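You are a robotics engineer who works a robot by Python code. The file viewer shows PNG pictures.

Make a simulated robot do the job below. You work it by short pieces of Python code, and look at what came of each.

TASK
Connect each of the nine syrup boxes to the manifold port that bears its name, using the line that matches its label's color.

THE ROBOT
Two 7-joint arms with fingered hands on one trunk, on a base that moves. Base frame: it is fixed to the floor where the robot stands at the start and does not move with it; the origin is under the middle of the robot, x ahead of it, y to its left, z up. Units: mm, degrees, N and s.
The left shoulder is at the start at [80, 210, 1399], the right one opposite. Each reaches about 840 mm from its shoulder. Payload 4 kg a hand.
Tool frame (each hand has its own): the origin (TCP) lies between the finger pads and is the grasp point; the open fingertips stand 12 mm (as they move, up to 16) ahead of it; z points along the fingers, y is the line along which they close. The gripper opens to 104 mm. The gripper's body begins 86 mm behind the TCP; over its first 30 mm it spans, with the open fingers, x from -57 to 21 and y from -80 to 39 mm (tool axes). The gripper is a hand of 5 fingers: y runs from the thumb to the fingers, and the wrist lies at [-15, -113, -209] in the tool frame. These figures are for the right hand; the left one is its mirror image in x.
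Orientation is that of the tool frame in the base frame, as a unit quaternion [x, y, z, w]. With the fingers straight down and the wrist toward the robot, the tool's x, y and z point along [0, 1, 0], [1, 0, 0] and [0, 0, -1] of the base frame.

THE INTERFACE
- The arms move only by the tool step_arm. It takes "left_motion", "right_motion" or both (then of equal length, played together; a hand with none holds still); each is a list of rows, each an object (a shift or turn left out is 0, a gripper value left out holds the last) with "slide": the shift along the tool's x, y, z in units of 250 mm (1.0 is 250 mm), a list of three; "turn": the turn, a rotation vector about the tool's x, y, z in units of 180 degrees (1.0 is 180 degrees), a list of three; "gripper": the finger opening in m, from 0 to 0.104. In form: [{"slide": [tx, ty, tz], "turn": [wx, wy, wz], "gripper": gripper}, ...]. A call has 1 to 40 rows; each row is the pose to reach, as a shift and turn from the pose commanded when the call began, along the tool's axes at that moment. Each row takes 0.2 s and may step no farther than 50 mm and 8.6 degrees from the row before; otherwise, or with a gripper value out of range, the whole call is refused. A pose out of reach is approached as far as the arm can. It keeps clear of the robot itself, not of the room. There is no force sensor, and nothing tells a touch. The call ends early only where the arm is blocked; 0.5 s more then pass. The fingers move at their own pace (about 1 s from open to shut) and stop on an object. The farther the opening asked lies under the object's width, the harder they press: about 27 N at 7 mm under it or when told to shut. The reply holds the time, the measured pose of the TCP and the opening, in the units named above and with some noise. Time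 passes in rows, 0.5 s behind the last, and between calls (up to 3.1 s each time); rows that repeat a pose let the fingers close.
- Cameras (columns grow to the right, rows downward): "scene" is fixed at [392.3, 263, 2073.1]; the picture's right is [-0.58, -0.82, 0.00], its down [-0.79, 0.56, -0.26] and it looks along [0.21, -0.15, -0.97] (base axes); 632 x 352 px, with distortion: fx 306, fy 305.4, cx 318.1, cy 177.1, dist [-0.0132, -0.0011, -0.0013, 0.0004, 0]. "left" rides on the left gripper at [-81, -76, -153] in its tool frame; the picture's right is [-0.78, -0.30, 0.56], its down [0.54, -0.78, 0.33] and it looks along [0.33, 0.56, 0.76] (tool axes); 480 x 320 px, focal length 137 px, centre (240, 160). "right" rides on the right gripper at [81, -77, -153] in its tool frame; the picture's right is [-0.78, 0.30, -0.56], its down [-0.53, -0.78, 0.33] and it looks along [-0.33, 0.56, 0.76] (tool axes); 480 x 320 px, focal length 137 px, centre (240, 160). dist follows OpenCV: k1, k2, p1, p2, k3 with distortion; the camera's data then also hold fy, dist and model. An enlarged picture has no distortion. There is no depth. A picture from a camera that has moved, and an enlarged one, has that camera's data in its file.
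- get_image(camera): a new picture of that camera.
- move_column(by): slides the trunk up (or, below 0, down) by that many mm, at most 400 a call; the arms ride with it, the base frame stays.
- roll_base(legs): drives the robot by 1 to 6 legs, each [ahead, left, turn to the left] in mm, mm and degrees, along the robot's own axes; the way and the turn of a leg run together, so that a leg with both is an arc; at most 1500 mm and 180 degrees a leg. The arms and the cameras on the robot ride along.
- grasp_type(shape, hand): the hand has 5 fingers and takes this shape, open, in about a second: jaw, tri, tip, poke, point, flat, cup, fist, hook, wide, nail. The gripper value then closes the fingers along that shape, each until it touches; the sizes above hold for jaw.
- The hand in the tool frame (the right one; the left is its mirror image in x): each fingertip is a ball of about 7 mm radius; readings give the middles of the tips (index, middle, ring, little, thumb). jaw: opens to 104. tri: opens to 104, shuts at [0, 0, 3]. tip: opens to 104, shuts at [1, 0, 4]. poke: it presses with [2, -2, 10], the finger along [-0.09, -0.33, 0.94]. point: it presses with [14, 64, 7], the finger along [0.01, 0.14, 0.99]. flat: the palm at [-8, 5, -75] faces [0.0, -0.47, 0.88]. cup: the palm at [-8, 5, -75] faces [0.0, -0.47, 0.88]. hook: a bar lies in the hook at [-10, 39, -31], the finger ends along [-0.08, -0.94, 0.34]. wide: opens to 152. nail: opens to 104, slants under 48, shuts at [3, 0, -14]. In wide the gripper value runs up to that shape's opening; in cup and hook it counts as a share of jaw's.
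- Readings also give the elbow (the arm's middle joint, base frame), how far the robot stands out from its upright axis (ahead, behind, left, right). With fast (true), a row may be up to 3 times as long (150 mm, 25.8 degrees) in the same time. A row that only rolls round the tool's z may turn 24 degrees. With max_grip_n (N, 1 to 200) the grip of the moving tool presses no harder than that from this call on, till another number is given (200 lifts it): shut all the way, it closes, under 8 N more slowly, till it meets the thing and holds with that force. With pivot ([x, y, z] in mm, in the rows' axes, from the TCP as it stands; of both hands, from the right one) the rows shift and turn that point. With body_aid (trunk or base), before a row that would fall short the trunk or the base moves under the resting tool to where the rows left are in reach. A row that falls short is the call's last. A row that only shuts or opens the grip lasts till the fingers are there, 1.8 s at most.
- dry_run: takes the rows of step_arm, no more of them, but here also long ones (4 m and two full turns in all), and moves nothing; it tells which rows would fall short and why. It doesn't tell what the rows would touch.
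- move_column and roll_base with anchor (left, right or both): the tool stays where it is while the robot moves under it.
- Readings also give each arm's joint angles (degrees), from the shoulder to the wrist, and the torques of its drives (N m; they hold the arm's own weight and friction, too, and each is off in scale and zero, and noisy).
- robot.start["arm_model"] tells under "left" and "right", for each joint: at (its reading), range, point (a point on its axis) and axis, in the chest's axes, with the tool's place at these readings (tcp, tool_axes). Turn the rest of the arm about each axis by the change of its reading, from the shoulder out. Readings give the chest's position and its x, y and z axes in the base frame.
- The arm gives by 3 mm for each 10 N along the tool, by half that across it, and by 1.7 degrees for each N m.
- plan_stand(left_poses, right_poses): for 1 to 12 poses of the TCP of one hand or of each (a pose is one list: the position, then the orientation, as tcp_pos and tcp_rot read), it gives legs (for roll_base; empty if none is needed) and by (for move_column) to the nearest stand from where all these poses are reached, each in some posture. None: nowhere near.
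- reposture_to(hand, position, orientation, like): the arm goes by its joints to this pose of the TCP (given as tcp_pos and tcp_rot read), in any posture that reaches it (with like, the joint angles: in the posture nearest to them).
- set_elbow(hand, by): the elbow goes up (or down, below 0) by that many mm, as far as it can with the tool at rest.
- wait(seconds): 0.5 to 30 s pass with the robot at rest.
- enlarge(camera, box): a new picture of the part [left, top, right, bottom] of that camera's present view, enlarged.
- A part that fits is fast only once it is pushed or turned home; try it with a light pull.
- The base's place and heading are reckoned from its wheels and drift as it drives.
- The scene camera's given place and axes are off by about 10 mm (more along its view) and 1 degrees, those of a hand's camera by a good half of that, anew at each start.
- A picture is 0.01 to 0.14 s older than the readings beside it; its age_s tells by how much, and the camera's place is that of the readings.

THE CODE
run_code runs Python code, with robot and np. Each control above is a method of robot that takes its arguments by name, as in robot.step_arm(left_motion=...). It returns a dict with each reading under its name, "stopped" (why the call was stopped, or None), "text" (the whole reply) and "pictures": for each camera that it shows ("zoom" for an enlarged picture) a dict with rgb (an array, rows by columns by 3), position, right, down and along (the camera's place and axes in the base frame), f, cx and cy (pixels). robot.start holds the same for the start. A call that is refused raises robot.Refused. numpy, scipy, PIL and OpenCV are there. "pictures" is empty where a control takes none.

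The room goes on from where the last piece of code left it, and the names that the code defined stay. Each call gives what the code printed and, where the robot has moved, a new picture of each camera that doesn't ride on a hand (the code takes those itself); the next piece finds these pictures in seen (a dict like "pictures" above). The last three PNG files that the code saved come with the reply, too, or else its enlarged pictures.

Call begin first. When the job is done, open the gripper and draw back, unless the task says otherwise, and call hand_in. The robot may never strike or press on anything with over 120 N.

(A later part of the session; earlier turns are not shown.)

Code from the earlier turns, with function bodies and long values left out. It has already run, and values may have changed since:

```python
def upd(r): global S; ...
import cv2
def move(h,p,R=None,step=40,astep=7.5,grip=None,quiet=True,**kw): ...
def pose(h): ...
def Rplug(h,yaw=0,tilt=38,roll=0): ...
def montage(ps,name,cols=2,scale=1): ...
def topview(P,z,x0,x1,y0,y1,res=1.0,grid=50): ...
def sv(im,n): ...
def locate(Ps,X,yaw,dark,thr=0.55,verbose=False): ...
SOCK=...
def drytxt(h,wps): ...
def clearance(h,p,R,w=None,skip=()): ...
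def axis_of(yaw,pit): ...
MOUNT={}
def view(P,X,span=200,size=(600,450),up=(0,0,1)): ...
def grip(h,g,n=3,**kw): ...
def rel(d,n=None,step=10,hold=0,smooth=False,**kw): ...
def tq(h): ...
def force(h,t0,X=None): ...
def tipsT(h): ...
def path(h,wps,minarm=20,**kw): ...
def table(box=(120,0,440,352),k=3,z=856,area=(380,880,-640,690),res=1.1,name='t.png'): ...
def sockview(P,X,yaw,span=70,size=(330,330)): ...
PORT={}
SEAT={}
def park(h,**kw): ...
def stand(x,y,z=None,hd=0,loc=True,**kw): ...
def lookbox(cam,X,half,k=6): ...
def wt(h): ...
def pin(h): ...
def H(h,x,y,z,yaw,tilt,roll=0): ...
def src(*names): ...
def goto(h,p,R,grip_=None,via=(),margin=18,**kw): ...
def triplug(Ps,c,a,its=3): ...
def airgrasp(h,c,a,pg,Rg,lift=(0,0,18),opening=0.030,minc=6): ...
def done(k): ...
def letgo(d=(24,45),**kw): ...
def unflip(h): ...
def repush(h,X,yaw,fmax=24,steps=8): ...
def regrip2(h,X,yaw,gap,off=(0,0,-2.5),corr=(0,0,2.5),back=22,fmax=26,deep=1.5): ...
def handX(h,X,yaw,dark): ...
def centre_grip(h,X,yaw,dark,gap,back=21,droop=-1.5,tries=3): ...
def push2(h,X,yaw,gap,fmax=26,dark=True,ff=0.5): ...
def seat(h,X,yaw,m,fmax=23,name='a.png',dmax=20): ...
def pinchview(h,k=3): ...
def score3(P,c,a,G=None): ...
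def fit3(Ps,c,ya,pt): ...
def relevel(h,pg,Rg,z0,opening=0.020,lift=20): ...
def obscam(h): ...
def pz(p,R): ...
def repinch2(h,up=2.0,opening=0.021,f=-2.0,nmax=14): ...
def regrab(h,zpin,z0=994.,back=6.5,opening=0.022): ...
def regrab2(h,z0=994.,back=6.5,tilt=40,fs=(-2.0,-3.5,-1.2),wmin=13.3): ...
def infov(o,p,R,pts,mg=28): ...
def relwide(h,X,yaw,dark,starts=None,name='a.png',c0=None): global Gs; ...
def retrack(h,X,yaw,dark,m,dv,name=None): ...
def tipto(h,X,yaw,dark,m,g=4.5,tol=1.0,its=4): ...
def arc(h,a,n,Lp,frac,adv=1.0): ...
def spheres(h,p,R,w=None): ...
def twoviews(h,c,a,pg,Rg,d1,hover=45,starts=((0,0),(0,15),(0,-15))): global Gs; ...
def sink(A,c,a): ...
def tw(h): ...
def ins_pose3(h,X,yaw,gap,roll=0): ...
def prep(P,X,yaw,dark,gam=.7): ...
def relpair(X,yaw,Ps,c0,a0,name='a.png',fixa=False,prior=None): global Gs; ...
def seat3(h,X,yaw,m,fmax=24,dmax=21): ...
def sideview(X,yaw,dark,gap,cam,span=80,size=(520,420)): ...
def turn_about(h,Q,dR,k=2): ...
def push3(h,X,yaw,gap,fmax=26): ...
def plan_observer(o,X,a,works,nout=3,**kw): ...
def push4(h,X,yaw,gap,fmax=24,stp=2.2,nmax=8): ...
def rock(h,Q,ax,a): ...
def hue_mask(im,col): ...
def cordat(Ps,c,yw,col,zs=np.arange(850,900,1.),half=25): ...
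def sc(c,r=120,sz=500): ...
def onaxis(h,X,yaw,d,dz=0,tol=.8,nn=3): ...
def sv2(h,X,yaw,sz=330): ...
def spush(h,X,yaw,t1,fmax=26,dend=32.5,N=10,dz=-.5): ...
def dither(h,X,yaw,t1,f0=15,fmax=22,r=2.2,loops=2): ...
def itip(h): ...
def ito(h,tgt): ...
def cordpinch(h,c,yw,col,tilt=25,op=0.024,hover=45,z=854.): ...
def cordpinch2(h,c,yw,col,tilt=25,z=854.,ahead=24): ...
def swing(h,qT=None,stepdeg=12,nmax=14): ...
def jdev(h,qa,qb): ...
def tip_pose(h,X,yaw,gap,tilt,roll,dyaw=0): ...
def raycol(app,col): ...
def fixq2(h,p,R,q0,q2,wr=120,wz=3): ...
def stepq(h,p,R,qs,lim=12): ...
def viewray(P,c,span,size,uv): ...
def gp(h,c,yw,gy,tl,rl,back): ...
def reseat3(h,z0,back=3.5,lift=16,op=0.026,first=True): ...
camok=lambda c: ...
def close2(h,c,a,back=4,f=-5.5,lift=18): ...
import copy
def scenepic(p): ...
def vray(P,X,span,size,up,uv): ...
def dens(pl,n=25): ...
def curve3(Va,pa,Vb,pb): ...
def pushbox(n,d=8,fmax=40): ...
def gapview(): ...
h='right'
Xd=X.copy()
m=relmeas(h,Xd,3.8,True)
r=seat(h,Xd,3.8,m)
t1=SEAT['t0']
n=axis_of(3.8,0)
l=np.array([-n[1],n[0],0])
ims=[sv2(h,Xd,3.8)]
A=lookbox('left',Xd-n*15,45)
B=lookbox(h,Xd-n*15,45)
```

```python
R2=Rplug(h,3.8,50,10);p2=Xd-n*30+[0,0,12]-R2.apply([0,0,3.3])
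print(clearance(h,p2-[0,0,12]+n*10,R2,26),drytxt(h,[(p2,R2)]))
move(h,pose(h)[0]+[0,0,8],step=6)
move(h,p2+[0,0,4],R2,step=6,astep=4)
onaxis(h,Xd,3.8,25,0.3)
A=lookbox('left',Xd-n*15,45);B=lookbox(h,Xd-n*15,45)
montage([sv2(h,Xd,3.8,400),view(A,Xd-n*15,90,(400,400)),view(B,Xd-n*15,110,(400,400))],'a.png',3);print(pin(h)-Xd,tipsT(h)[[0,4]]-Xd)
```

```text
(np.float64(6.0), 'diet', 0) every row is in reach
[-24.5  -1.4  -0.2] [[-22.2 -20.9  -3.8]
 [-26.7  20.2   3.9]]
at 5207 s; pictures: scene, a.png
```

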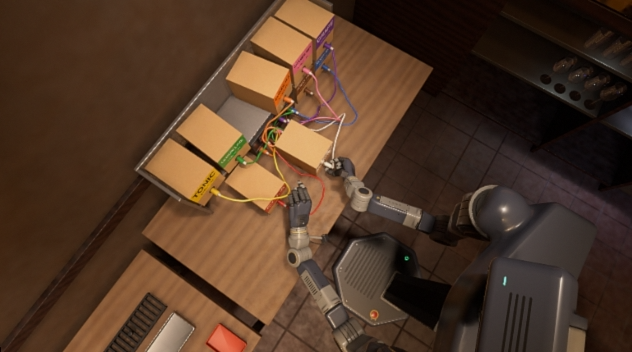

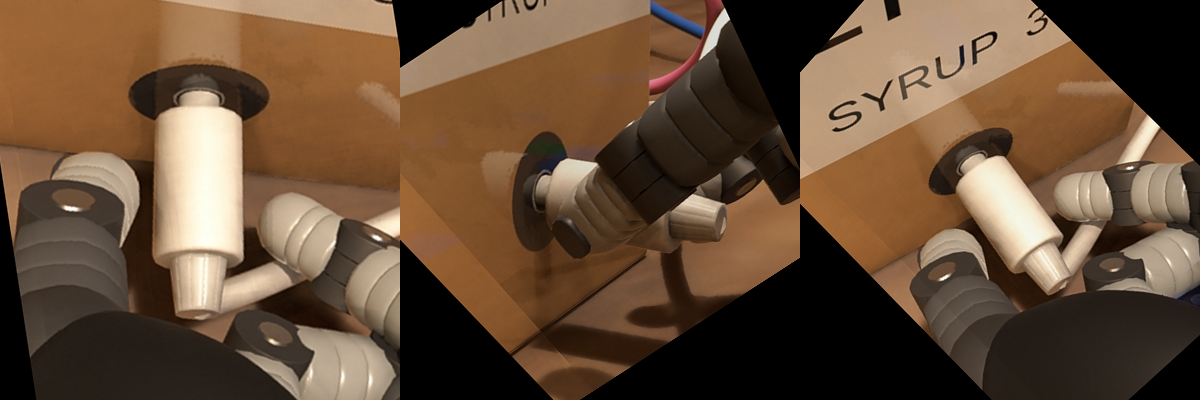

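```python
rel({h:[0,0,-1.0]},hold=1);t1=tq(h)
grip(h,0.021,1);grip(h,0.0,4,max_grip_n=10);print(wt(h),force(h,t1).round(1))
grip(h,0.0,4,max_grip_n=200);print(wt(h),force(h,t1).round(1),pin(h)-Xd)
A=lookbox('left',Xd-n*15,45)
montage([sv2(h,Xd,3.8,400),view(A,Xd-n*15,90,(400,400))],'a.png',3)
```

```text
w 8.5 tips [[2.6, 10.8, 4.0], [-0.5, -13.3, 3.0]] [-0.3 -0.4  1.1]
w 6.1 tips [[1.2, 11.2, 3.6], [-0.1, -13.4, 2.9]] [-0.8 -0.2  0.8] [-24.4  -2.3  -1.1]
at 5211 s; pictures: scene, a.png
```

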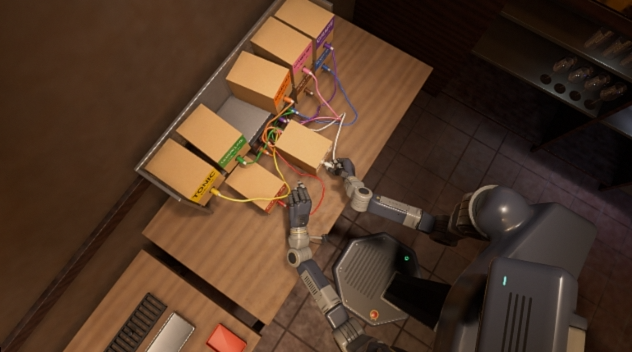

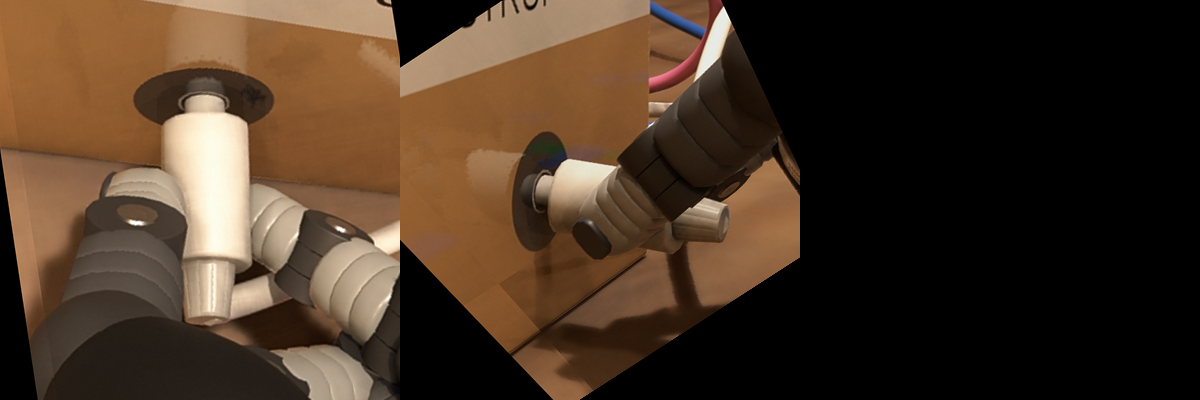

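```python
t1=tq(h);log=[]
for i in range(8):
    F=force(h,t1);Fl=F-n*(F@n)
    rel({h:n*2.2-Fl*0.25*(np.linalg.norm(Fl)>2.5)},hold=1);F=force(h,t1);d=-(pin(h)-Xd)@n
    log.append((F.round().astype(int).tolist(),round(d,1)))
    if F@n>24 or d<15: break
print(log,wt(h))
A=lookbox('left',Xd-n*15,45)
montage([sv2(h,Xd,3.8,400),view(A,Xd-n*15,90,(400,400))],'a.png',3)
```

```text
[([5, 0, -2], np.float64(25.3)), ([9, 0, -3], np.float64(24.8)), ([12, -1, -2], np.float64(23.1)), ([13, 0, -1], np.float64(22.7)), ([18, 0, -3], np.float64(22.4)), ([21, 0, -3], np.float64(21.0)), ([24, 0, -4], np.float64(20.1)), ([26, 1, -4], np.float64(19.4))] w 6.1 tips [[1.2, 11.2, 3.6], [-5.1, -11.6, 2.2]]
at 5215 s; pictures: scene, a.png
```

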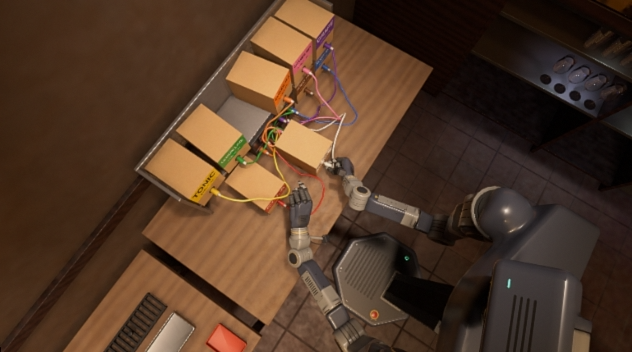

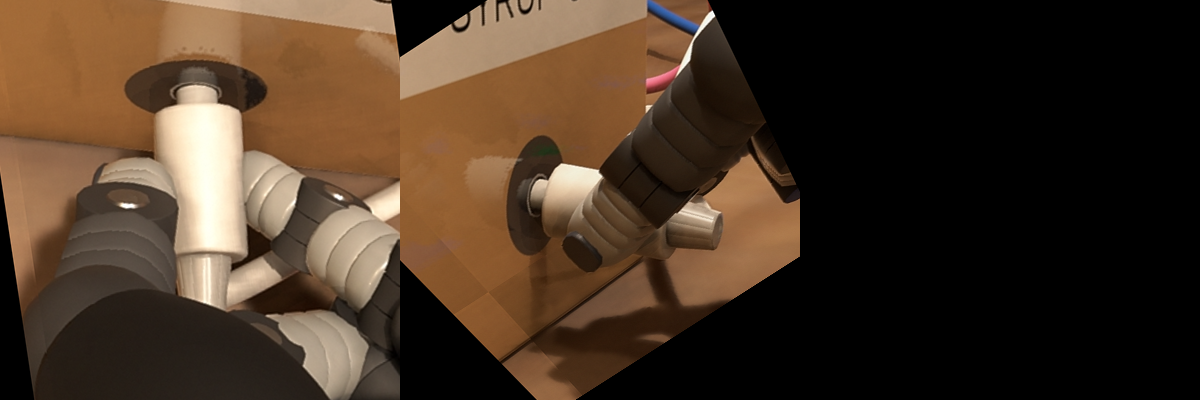

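```python
def axviews():
    A=lookbox('left',Xd-n*15,45);B=lookbox(h,Xd-n*15,45)
    out=[]
    for P in (A,B):
        P=copy.copy(P);P.rgb=P.rgb.copy()
        for d in np.arange(0,50,2.):
            u=P.proj(Xd-n*d);cv2.circle(P.rgb,(int(round(u[0])),int(round(u[1]))),1,(0,255,0),-1)
        out.append(view(P,Xd-n*18,80,(330,330)) if P.cam=='left' else sockview(P,Xd-n*8,3.8,span=76,size=(330,330)))
    return out
ims=axviews()
for i in range(3):
    rel({h:l*0.8+[0,0,1.3]},hold=1);print(force(h,t1).round(1),wt(h),pin(h)-Xd);ims+=axviews()
montage(ims[0::2]+ims[1::2],'a.png',4)
```

```text
[22.9  2.1 -0.8] w 6.1 tips [[1.2, 11.2, 3.6], [-5.8, -11.8, 2.2]] [-18.9  -1.4   1.6]
[21.2  3.6  0.1] w 6.0 tips [[1.2, 11.2, 3.6], [-7.2, -11.9, 1.7]] [-19.   -2.1   2.2]
[20.9  4.7  0.5] w 6.0 tips [[1.2, 11.2, 3.6], [-7.2, -11.9, 1.7]] [-18.8  -2.1   2.5]
at 5217 s; pictures: scene, a.png
```

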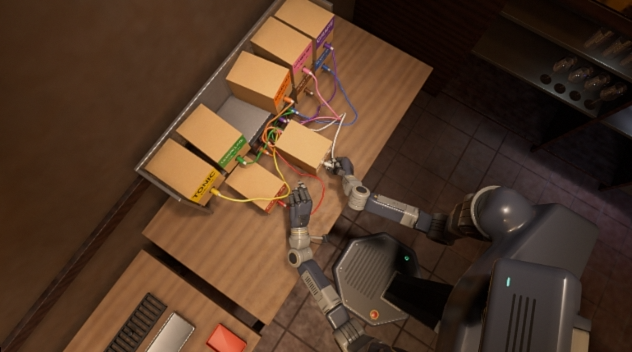

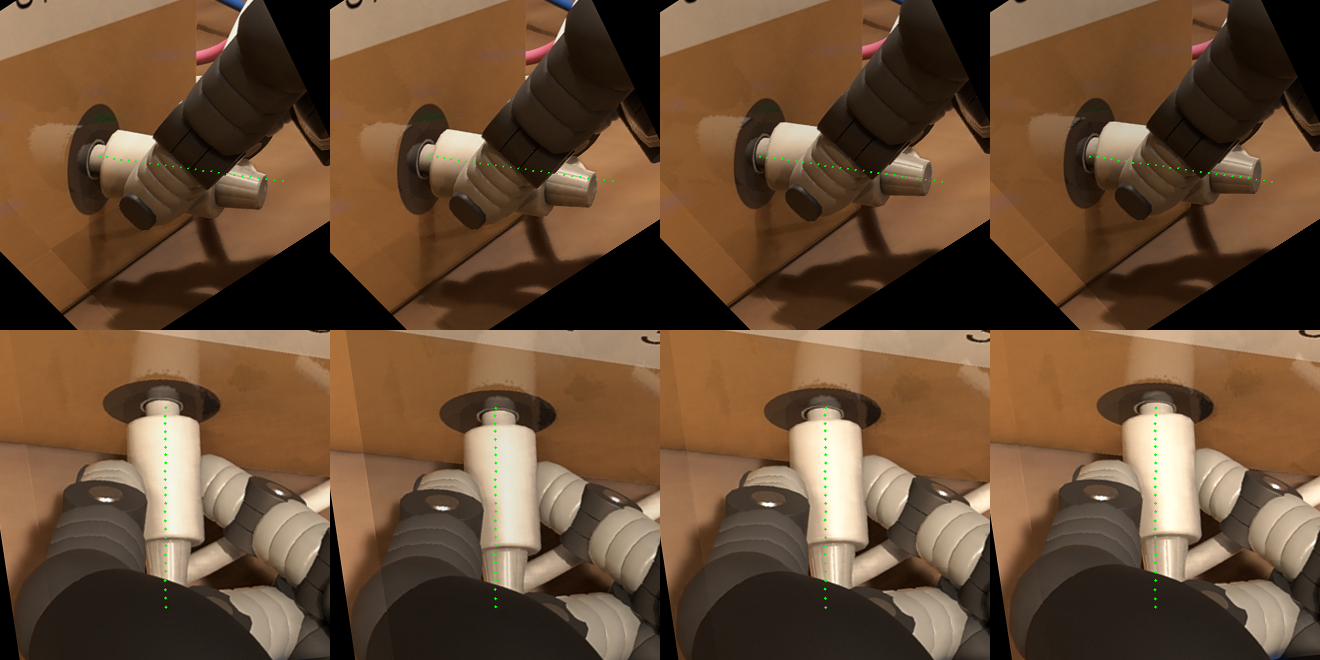

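```python
ims=[]
for i in range(4):
    F=force(h,t1)
    rel({h:l*1.4+n*(1.6 if F@n<23 else 0.3)},hold=1);F=force(h,t1);print(F.round(1),wt(h),pin(h)-Xd);ims+=axviews()
    if F@l>11: break
k=len(ims)//2
montage(ims[0::2]+ims[1::2],'a.png',k)
```

```text
[22.7  5.  -0.6] w 6.0 tips [[1.2, 11.2, 3.6], [-7.2, -11.9, 1.7]] [-17.4  -1.2   2. ]
[15.2  7.3  0.6] w 6.6 tips [[1.2, 11.2, 3.6], [-7.2, -11.2, 1.8]] [-14.8   1.4   3.2]
[18.2  8.3  0.2] w 6.6 tips [[1.2, 11.2, 3.6], [-7.2, -11.2, 1.8]] [-14.6   1.5   3.2]
[19.4  8.8 -0.6] w 6.6 tips [[0.8, 11.7, 3.7], [-7.2, -11.2, 1.8]] [-13.8  -0.3   3.1]
at 5219 s; pictures: scene, a.png
```

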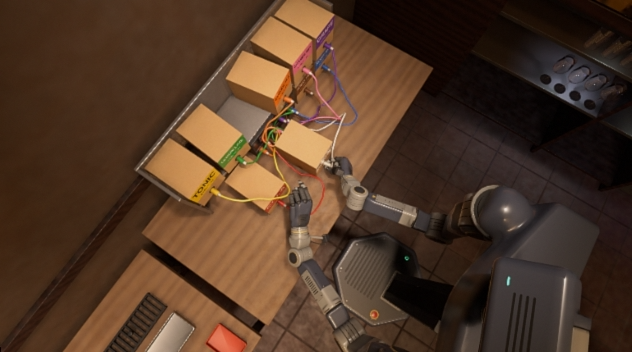

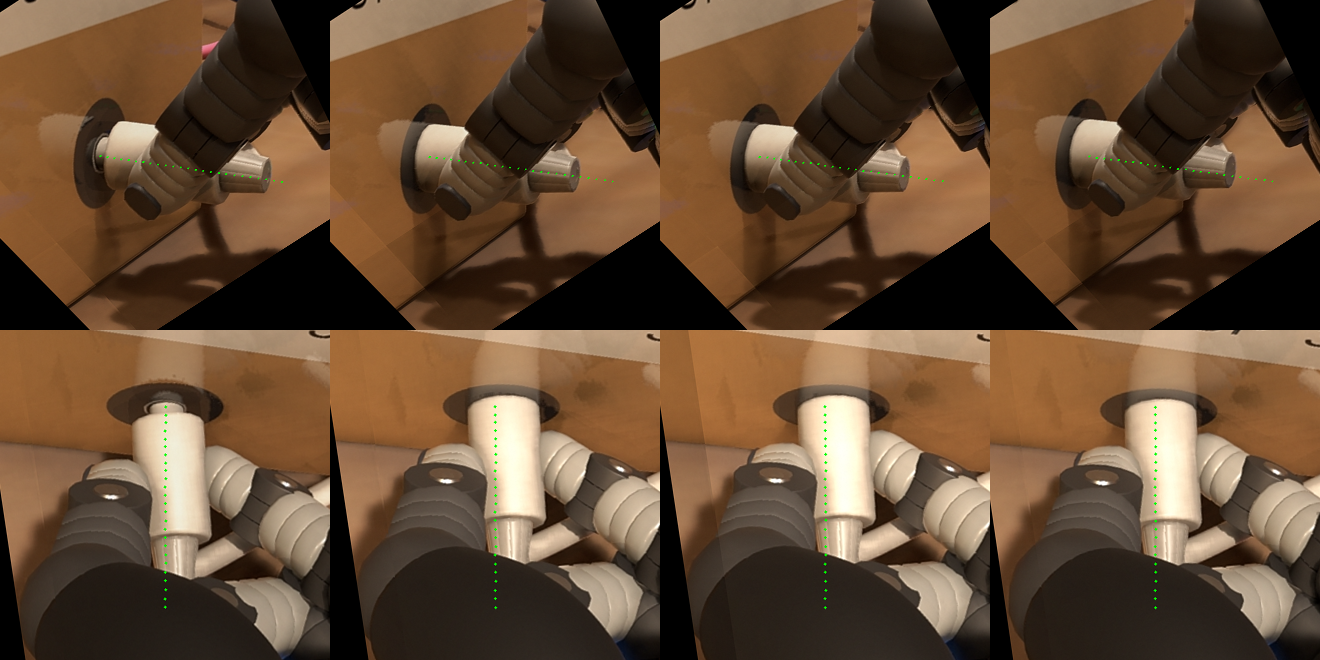

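```python
rel({h:-l*4-n*5},step=2.5,hold=1);print(force(h,t1).round(1))
log=[]
for i in range(10):
    F=force(h,t1);Fl=F-n*(F@n)
    if F@n<-5: break
    rel({h:-n*2-Fl*.25*(np.linalg.norm(Fl)>2.5)},hold=1);log.append(force(h,t1).round().astype(int).tolist())
print(log,pin(h)-Xd,wt(h))
ims=axviews();montage(ims,'a.png',2)
```

```text
[10.5  6.4  2.5]
[[9, 4, 2], [7, 3, 1], [2, 3, 2], [0, 3, 3], [-3, 3, 3], [-7, 3, 3]] [-15.9   0.    3. ] w 6.1 tips [[0.8, 11.7, 3.7], [-4.1, -12.1, 2.3]]
at 5223 s; pictures: scene, a.png
```

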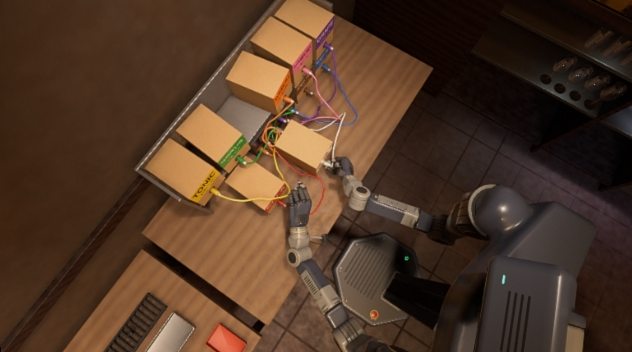

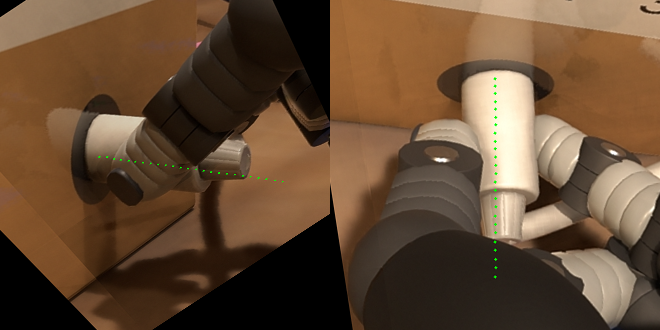

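```python
rel({h:n*5},step=2.5,hold=1);print(force(h,t1).round(1))
grip(h,0.030,5);print(wt(h))
rel({h:-n*10+[0,0,22]},step=6);rel({h:-n*35+[0,0,50]},step=12,hold=1)
A=lookbox('left',Xd-n*15,45);B=lookbox(h,Xd-n*15,45)
montage([view(A,Xd-n*15,90,(450,450)),view(B,Xd-n*15,110,(450,450))],'a.png',2)
done('white-box')
```

```text
[3.9 2.6 0.1]
w 31.0 tips [[0.5, 21.7, 4.2], [-0.3, -23.5, 3.2]]
18 ['blue-box', 'blue-port', 'brown-port', 'pink-port', 'white-port', 'orange-port', 'purple-port', 'purple-box', 'brown-box', 'pink-box', 'red-port', 'red-box', 'yellow-port', 'green-port', 'orange-box', 'green-box', 'yellow-box', 'white-box']
at 5229 s; pictures: scene, a.png
```

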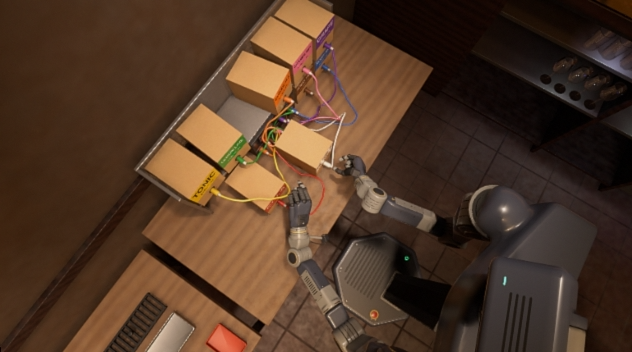

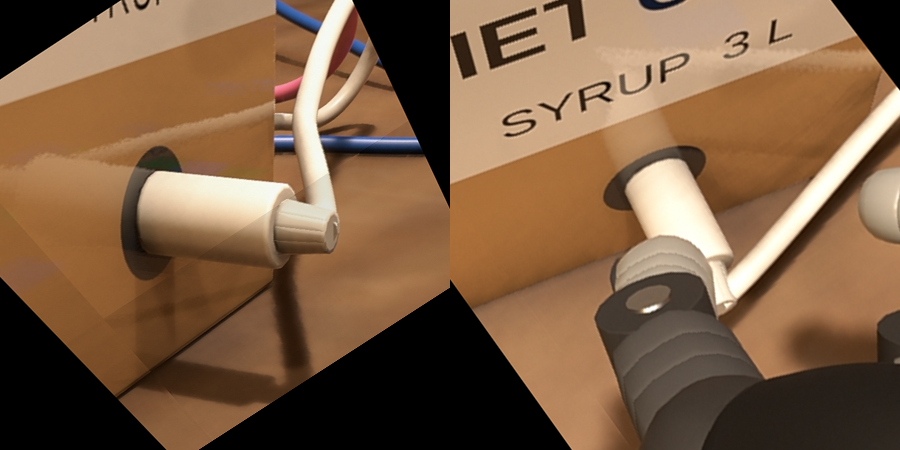

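```python
p,R=pose('left');path('left',[(p+[-70,20,40],R),(p+[-110,60,130],R)],minclear=10)
park('left',fw=340,side=330)
p,R=pose(h);path(h,[(p+[-20,0,130],R)],minclear=10)
stand(110,150,1400)
p,R=H('right',660,-50,1110,30,20,0)
print(clearance('right',p,R),p+R.apply(MOUNT['right'][0]))
goto(h,p,R,grip_=0.1)
B=lookbox(h,[795,40,920],150,4)
sv(view(B,[795,40,920],300,(1200,700),up=(1,0,0)),'a.png');print(B.pos,SOCK,globals().get('PORT'))
```

```text
left at [ 463.2  261.6 1150.5] err [-2.6 -0.1 -2.1] ang 0.0 clear (np.float64(60.8), 'cola', 1) J [29, -10, -31, 109, 98, -53, -116] elbow [  30.  453. 1046.]
left at [ 360.   597.6 1229.8] J [93, 30, -25, 138, 79, -98, -13] elbow [  85.  612. 1069.]
right at [ 487.    35.3 1090.4] err [ 0.1  0.2 -1.6] ang 0.1 clear (np.float64(45.8), 'diet', 0) J [-14, 1, 0, 126, -37, -88, 110] elbow [  90.   57. 1035.]
drift [-0.94, 0.47, 0.08] n 290 med 0.41
chest [ 109.9  150.9 1397.7] heading 0.1
(np.float64(99.8), 'orgp', 0) [ 641.8   28.4 1281.3]
[ 641.8   32.9 1283.2] {'tonic': (array([ 811. ,  378.6, 1040.3]), 0.5), 'lemon': (array([ 807.9,  236.5, 1040.1]), -3.2), 'ginger': (array([ 806.6,  -47.2, 1038.9]), 9.4), 'cran': (array([ 815.3, -189.9, 1038.1]), 0.4), 'grape': (array([ 811. , -327.6, 1038.4]), 0.5), 'tea': (array([ 817.7, -192. ,  883.3]), 0.7), 'sour': (array([ 819.7, -333.2,  882.5]), 0.6), 'cola': (array([628.4, 270. , 882.1]), -2), 'diet': (array([567.1,  38.7, 884.1]), 3.8)} {'cola': array([814.2, 107. , 943.5]), 'tonic': array([814.7,  53. , 943.5]), 'grape': array([815.3,  -1. , 943.5]), 'lemon': array([815.9, -55. , 943.5]), 'ginger': array([813.9, 134. , 883.5]), 'tea': array([814.5,  80. , 883.5]), 'cran': array([815. ,  26. , 883.5]), 'diet': array([815.6, -28. , 883.5]), 'sour': array([816.2, -82. , 883.5])}
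at 5242 s; pictures: scene, a.png
```

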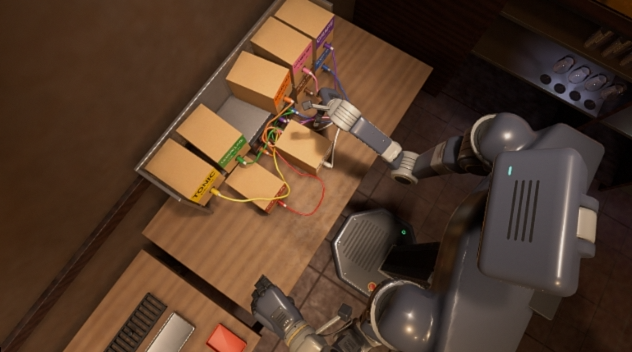

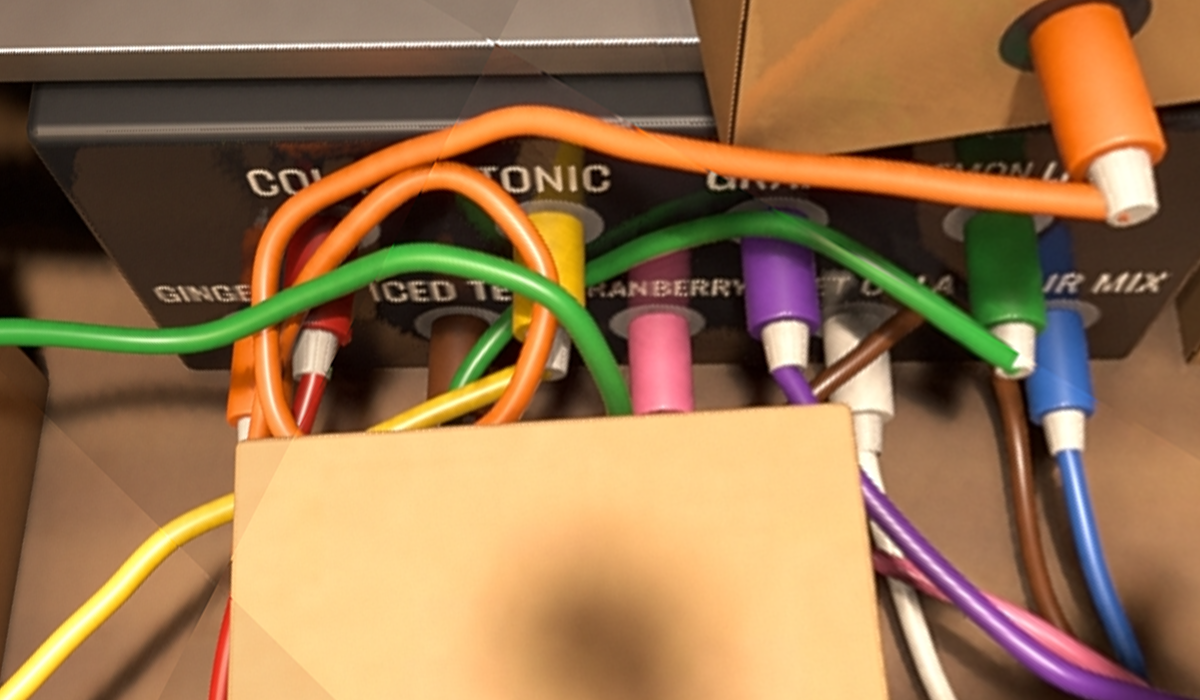

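```python
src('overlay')
def plugview(cam,X,yaw,size=260,half=36):
    n_=axis_of(yaw,0);c_=np.array(X)-n_*14;P=lookbox(cam,c_,half)
    P=copy.copy(P);P.rgb=P.rgb.copy()
    for d in (0,28,38):
        u=P.proj(np.array(X)-n_*d);cv2.circle(P.rgb,(int(round(u[0])),int(round(u[1]))),1,(0,255,255),-1)
    return view(P,c_,75,(size,size),up=n_)
order=['ginger','cola','tea','tonic','cran','grape','diet','lemon','sour']
pl,Rl_=H('left',620,230,1100,-35,25,0)
print(clearance('left',pl,Rl_),pl+Rl_.apply(MOUNT['left'][0]))
ims=[plugview('right',PORT[k],0.6) for k in order]
montage(ims,'a.png',5)
```

```text
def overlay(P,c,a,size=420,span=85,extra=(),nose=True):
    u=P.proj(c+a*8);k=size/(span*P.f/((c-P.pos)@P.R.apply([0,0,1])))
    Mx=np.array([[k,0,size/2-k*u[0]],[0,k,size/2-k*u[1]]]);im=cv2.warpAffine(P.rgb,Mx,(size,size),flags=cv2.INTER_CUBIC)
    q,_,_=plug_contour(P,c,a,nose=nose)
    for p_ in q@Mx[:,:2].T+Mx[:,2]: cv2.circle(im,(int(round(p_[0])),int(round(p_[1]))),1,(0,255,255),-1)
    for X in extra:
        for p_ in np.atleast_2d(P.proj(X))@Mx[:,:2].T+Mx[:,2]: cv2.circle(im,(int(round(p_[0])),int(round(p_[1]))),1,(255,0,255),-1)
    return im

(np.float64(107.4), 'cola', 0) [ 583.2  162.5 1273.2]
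at 5242 s; pictures: a.png
```

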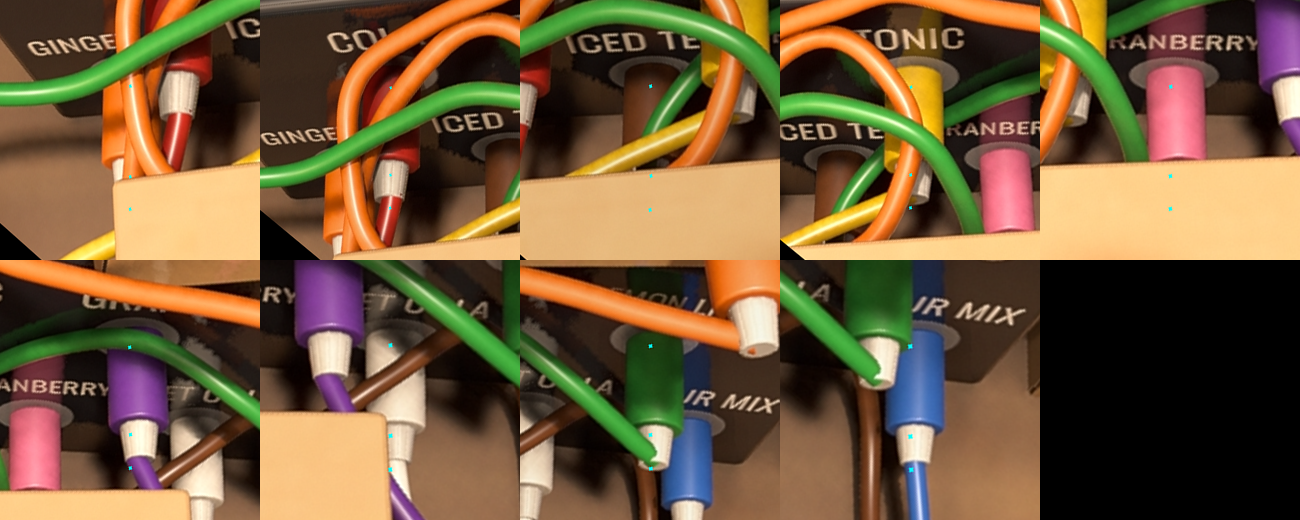

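```python
ims_r=[plugview('right',SOCK[k][0],SOCK[k][1]) for k in ['ginger','cran','grape','tea','sour']]
goto('right',[520,-200,1200],pose('right')[1])
park('right',fw=340,side=330)
pl,Rl_=H('left',620,300,1110,-35,25,0)
goto('left',pl,Rl_,grip_=0.1)
print(pose('left')[0]+pose('left')[1].apply(MOUNT['left'][0]))
ims_l=[plugview('left',PORT[k],0.6) for k in ['ginger','cola','tea']]+[plugview('left',SOCK[k][0],SOCK[k][1]) for k in ['tonic','lemon']]
montage(ims_l+ims_r,'a.png',5)
```

```text
right at [ 518.8 -199.5 1200.3] J [88, 75, -84, 130, 42, -91, 101] elbow [ 179. -350. 1318.]
  (reposture: left hand would fall short: row 1, 2 (row 1: the arm would meet the robot's body; short by )
left at [ 620.3  300.3 1110. ] J [-5, 17, -15, 109, -25, -93, 76] elbow [ 257.  360. 1105.]
[ 583.9  233.9 1283.7]
at 5256 s; pictures: scene, a.png
```

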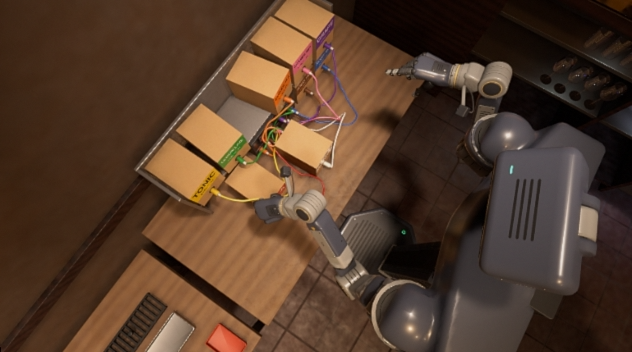

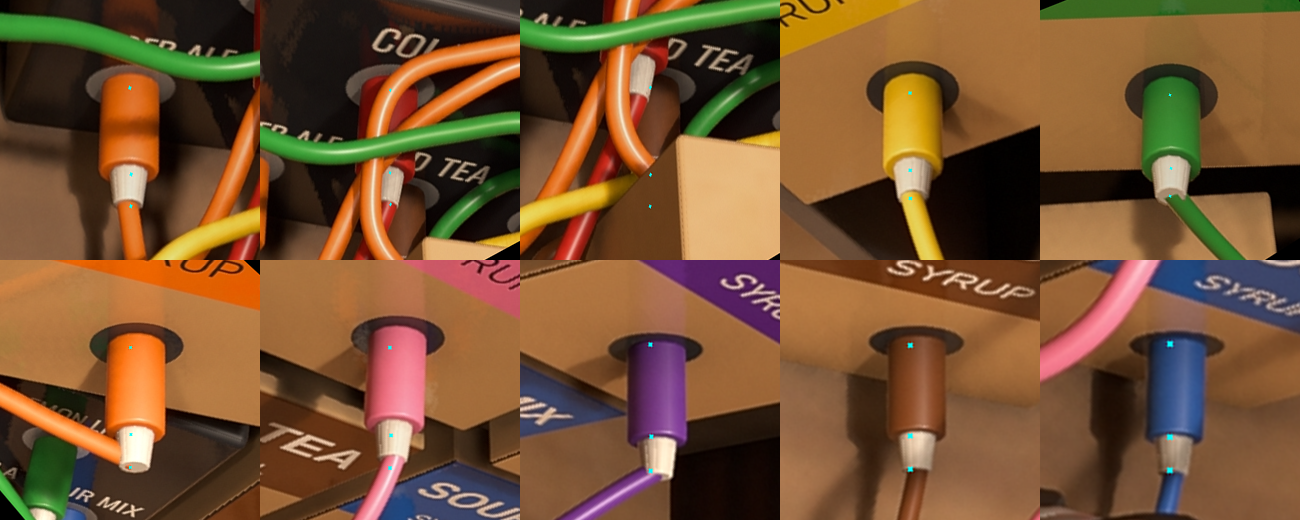

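```python
p,R=pose('left');goto('left',[480,380,1150],R)
ims=[plugview('left',SOCK[k][0],SOCK[k][1],size=330) for k in ['cola','diet']]
F1=lookbox('left',[760,40,980],260,2);ims.append(view(F1,[760,40,980],950,(700,330)))
park('left',fw=330,side=330)
for hh in('left','right'): upd(robot.grasp_type(shape='jaw',hand=hh))
upd(robot.wait(seconds=5))
sv(np.hstack(ims),'a.png')
Pa=scenepic(robot.start['pictures']['scene']);Pb=scenepic(robot.get_image(camera='scene')['pictures']['scene'])
montage([topview(Pa,984,480,1040,-460,500,1.3,50),topview(Pb,984,480,1040,-460,500,1.3,50),topview(Pa,1139,480,1040,-460,500,1.3,50),topview(Pb,1139,480,1040,-460,500,1.3,50)],'b.png',2)
```

```text
(reposture: left hand would fall short: row 1, 2 (row 1: the arm would meet the robot's body; short by )
left at [ 438.3  480.4 1288. ] J [94, 28, -23, 138, 80, -100, -15] elbow [ 170.  482. 1124.]
at 5270 s; pictures: scene, a.png, b.png
```

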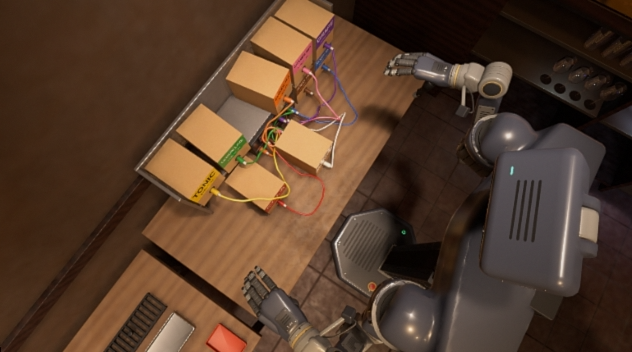

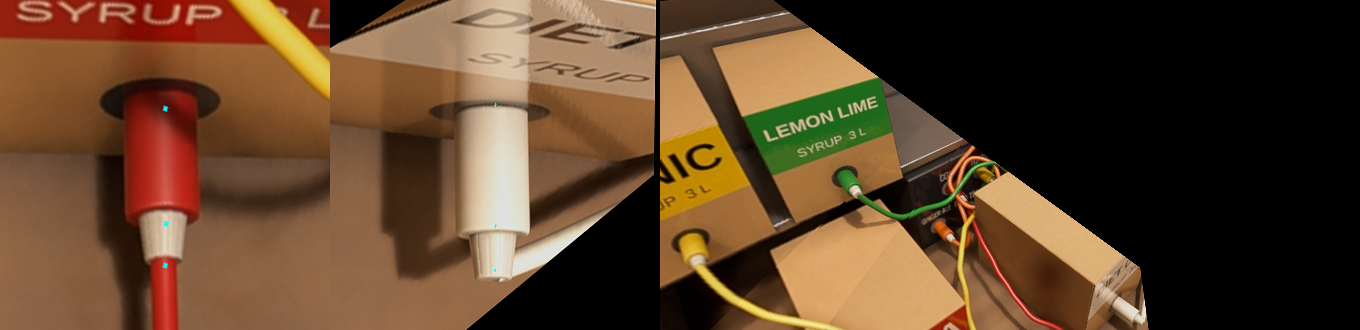

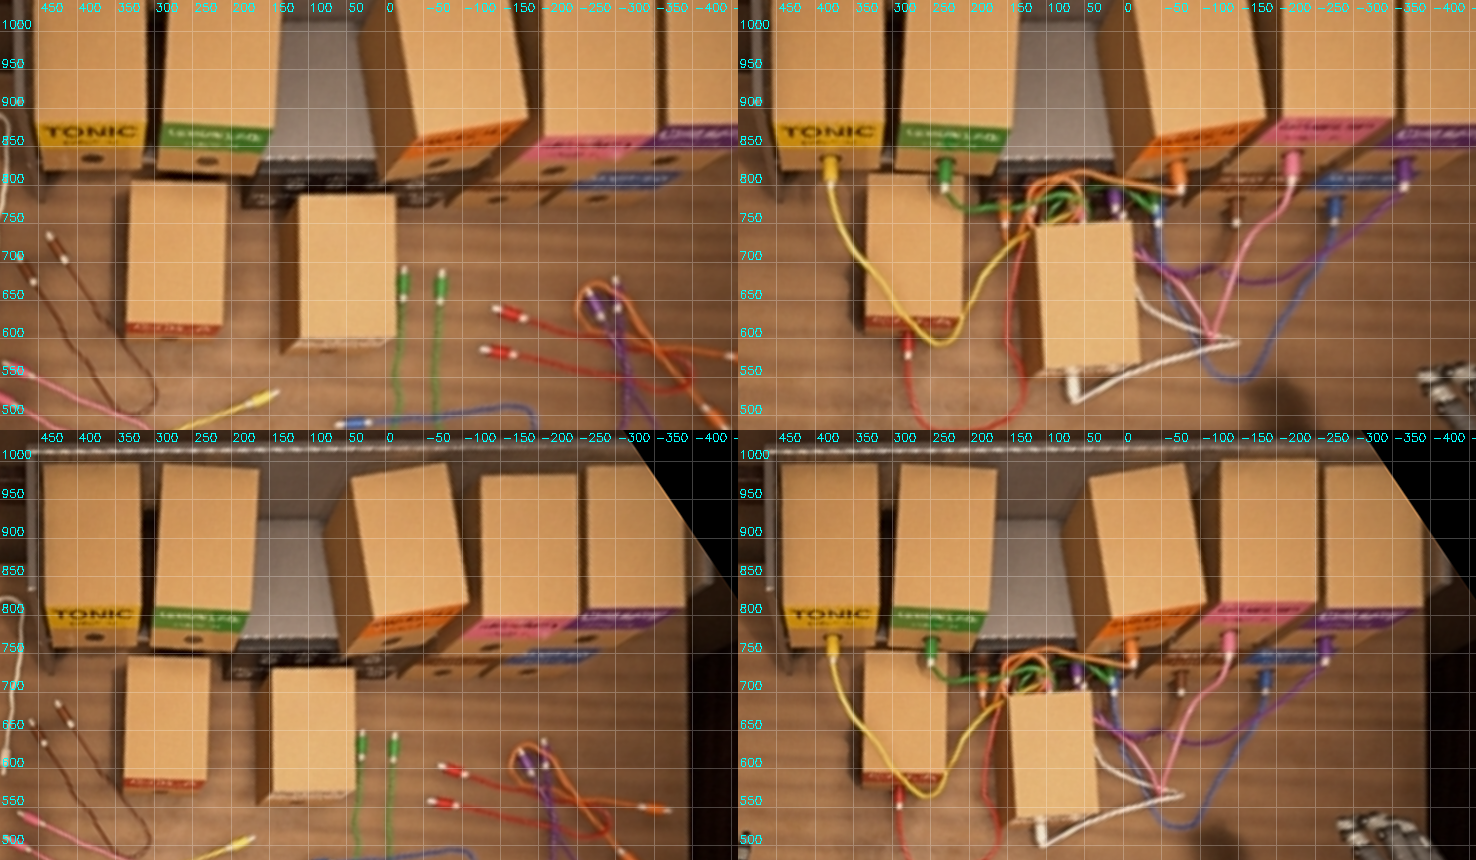

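```python
for hh in('left','right'): print(grip(hh,0.104,4))
upd(robot.roll_base(legs=[[-120,0,0]]))
upd(robot.wait(seconds=3))
print(pose('left')[0],pose('right')[0])
P=table(box=(120,0,440,300),k=3,z=900,area=(440,900,-480,480),res=0.8)
```

```text
103.9
95.8
[ 317.7  479.2 1288.7] [ 329.3 -178.3 1287.4]
at 5284 s; pictures: scene, t.png
```

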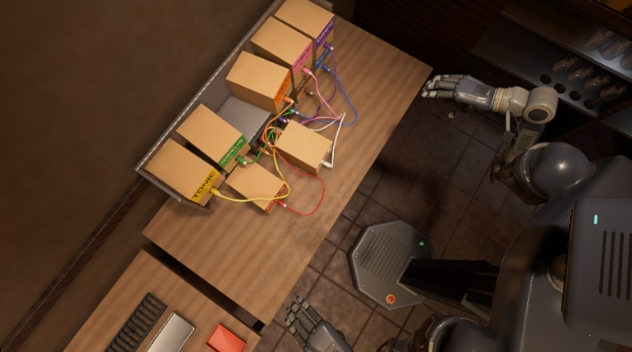

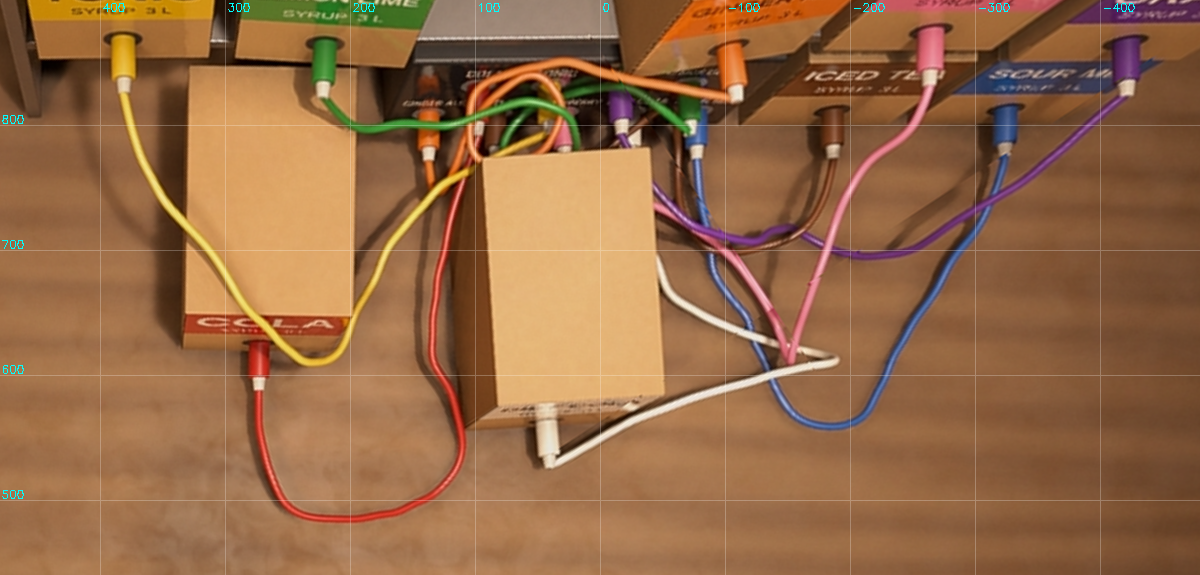

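Request:
hand_in()

```text
Handed in.
```

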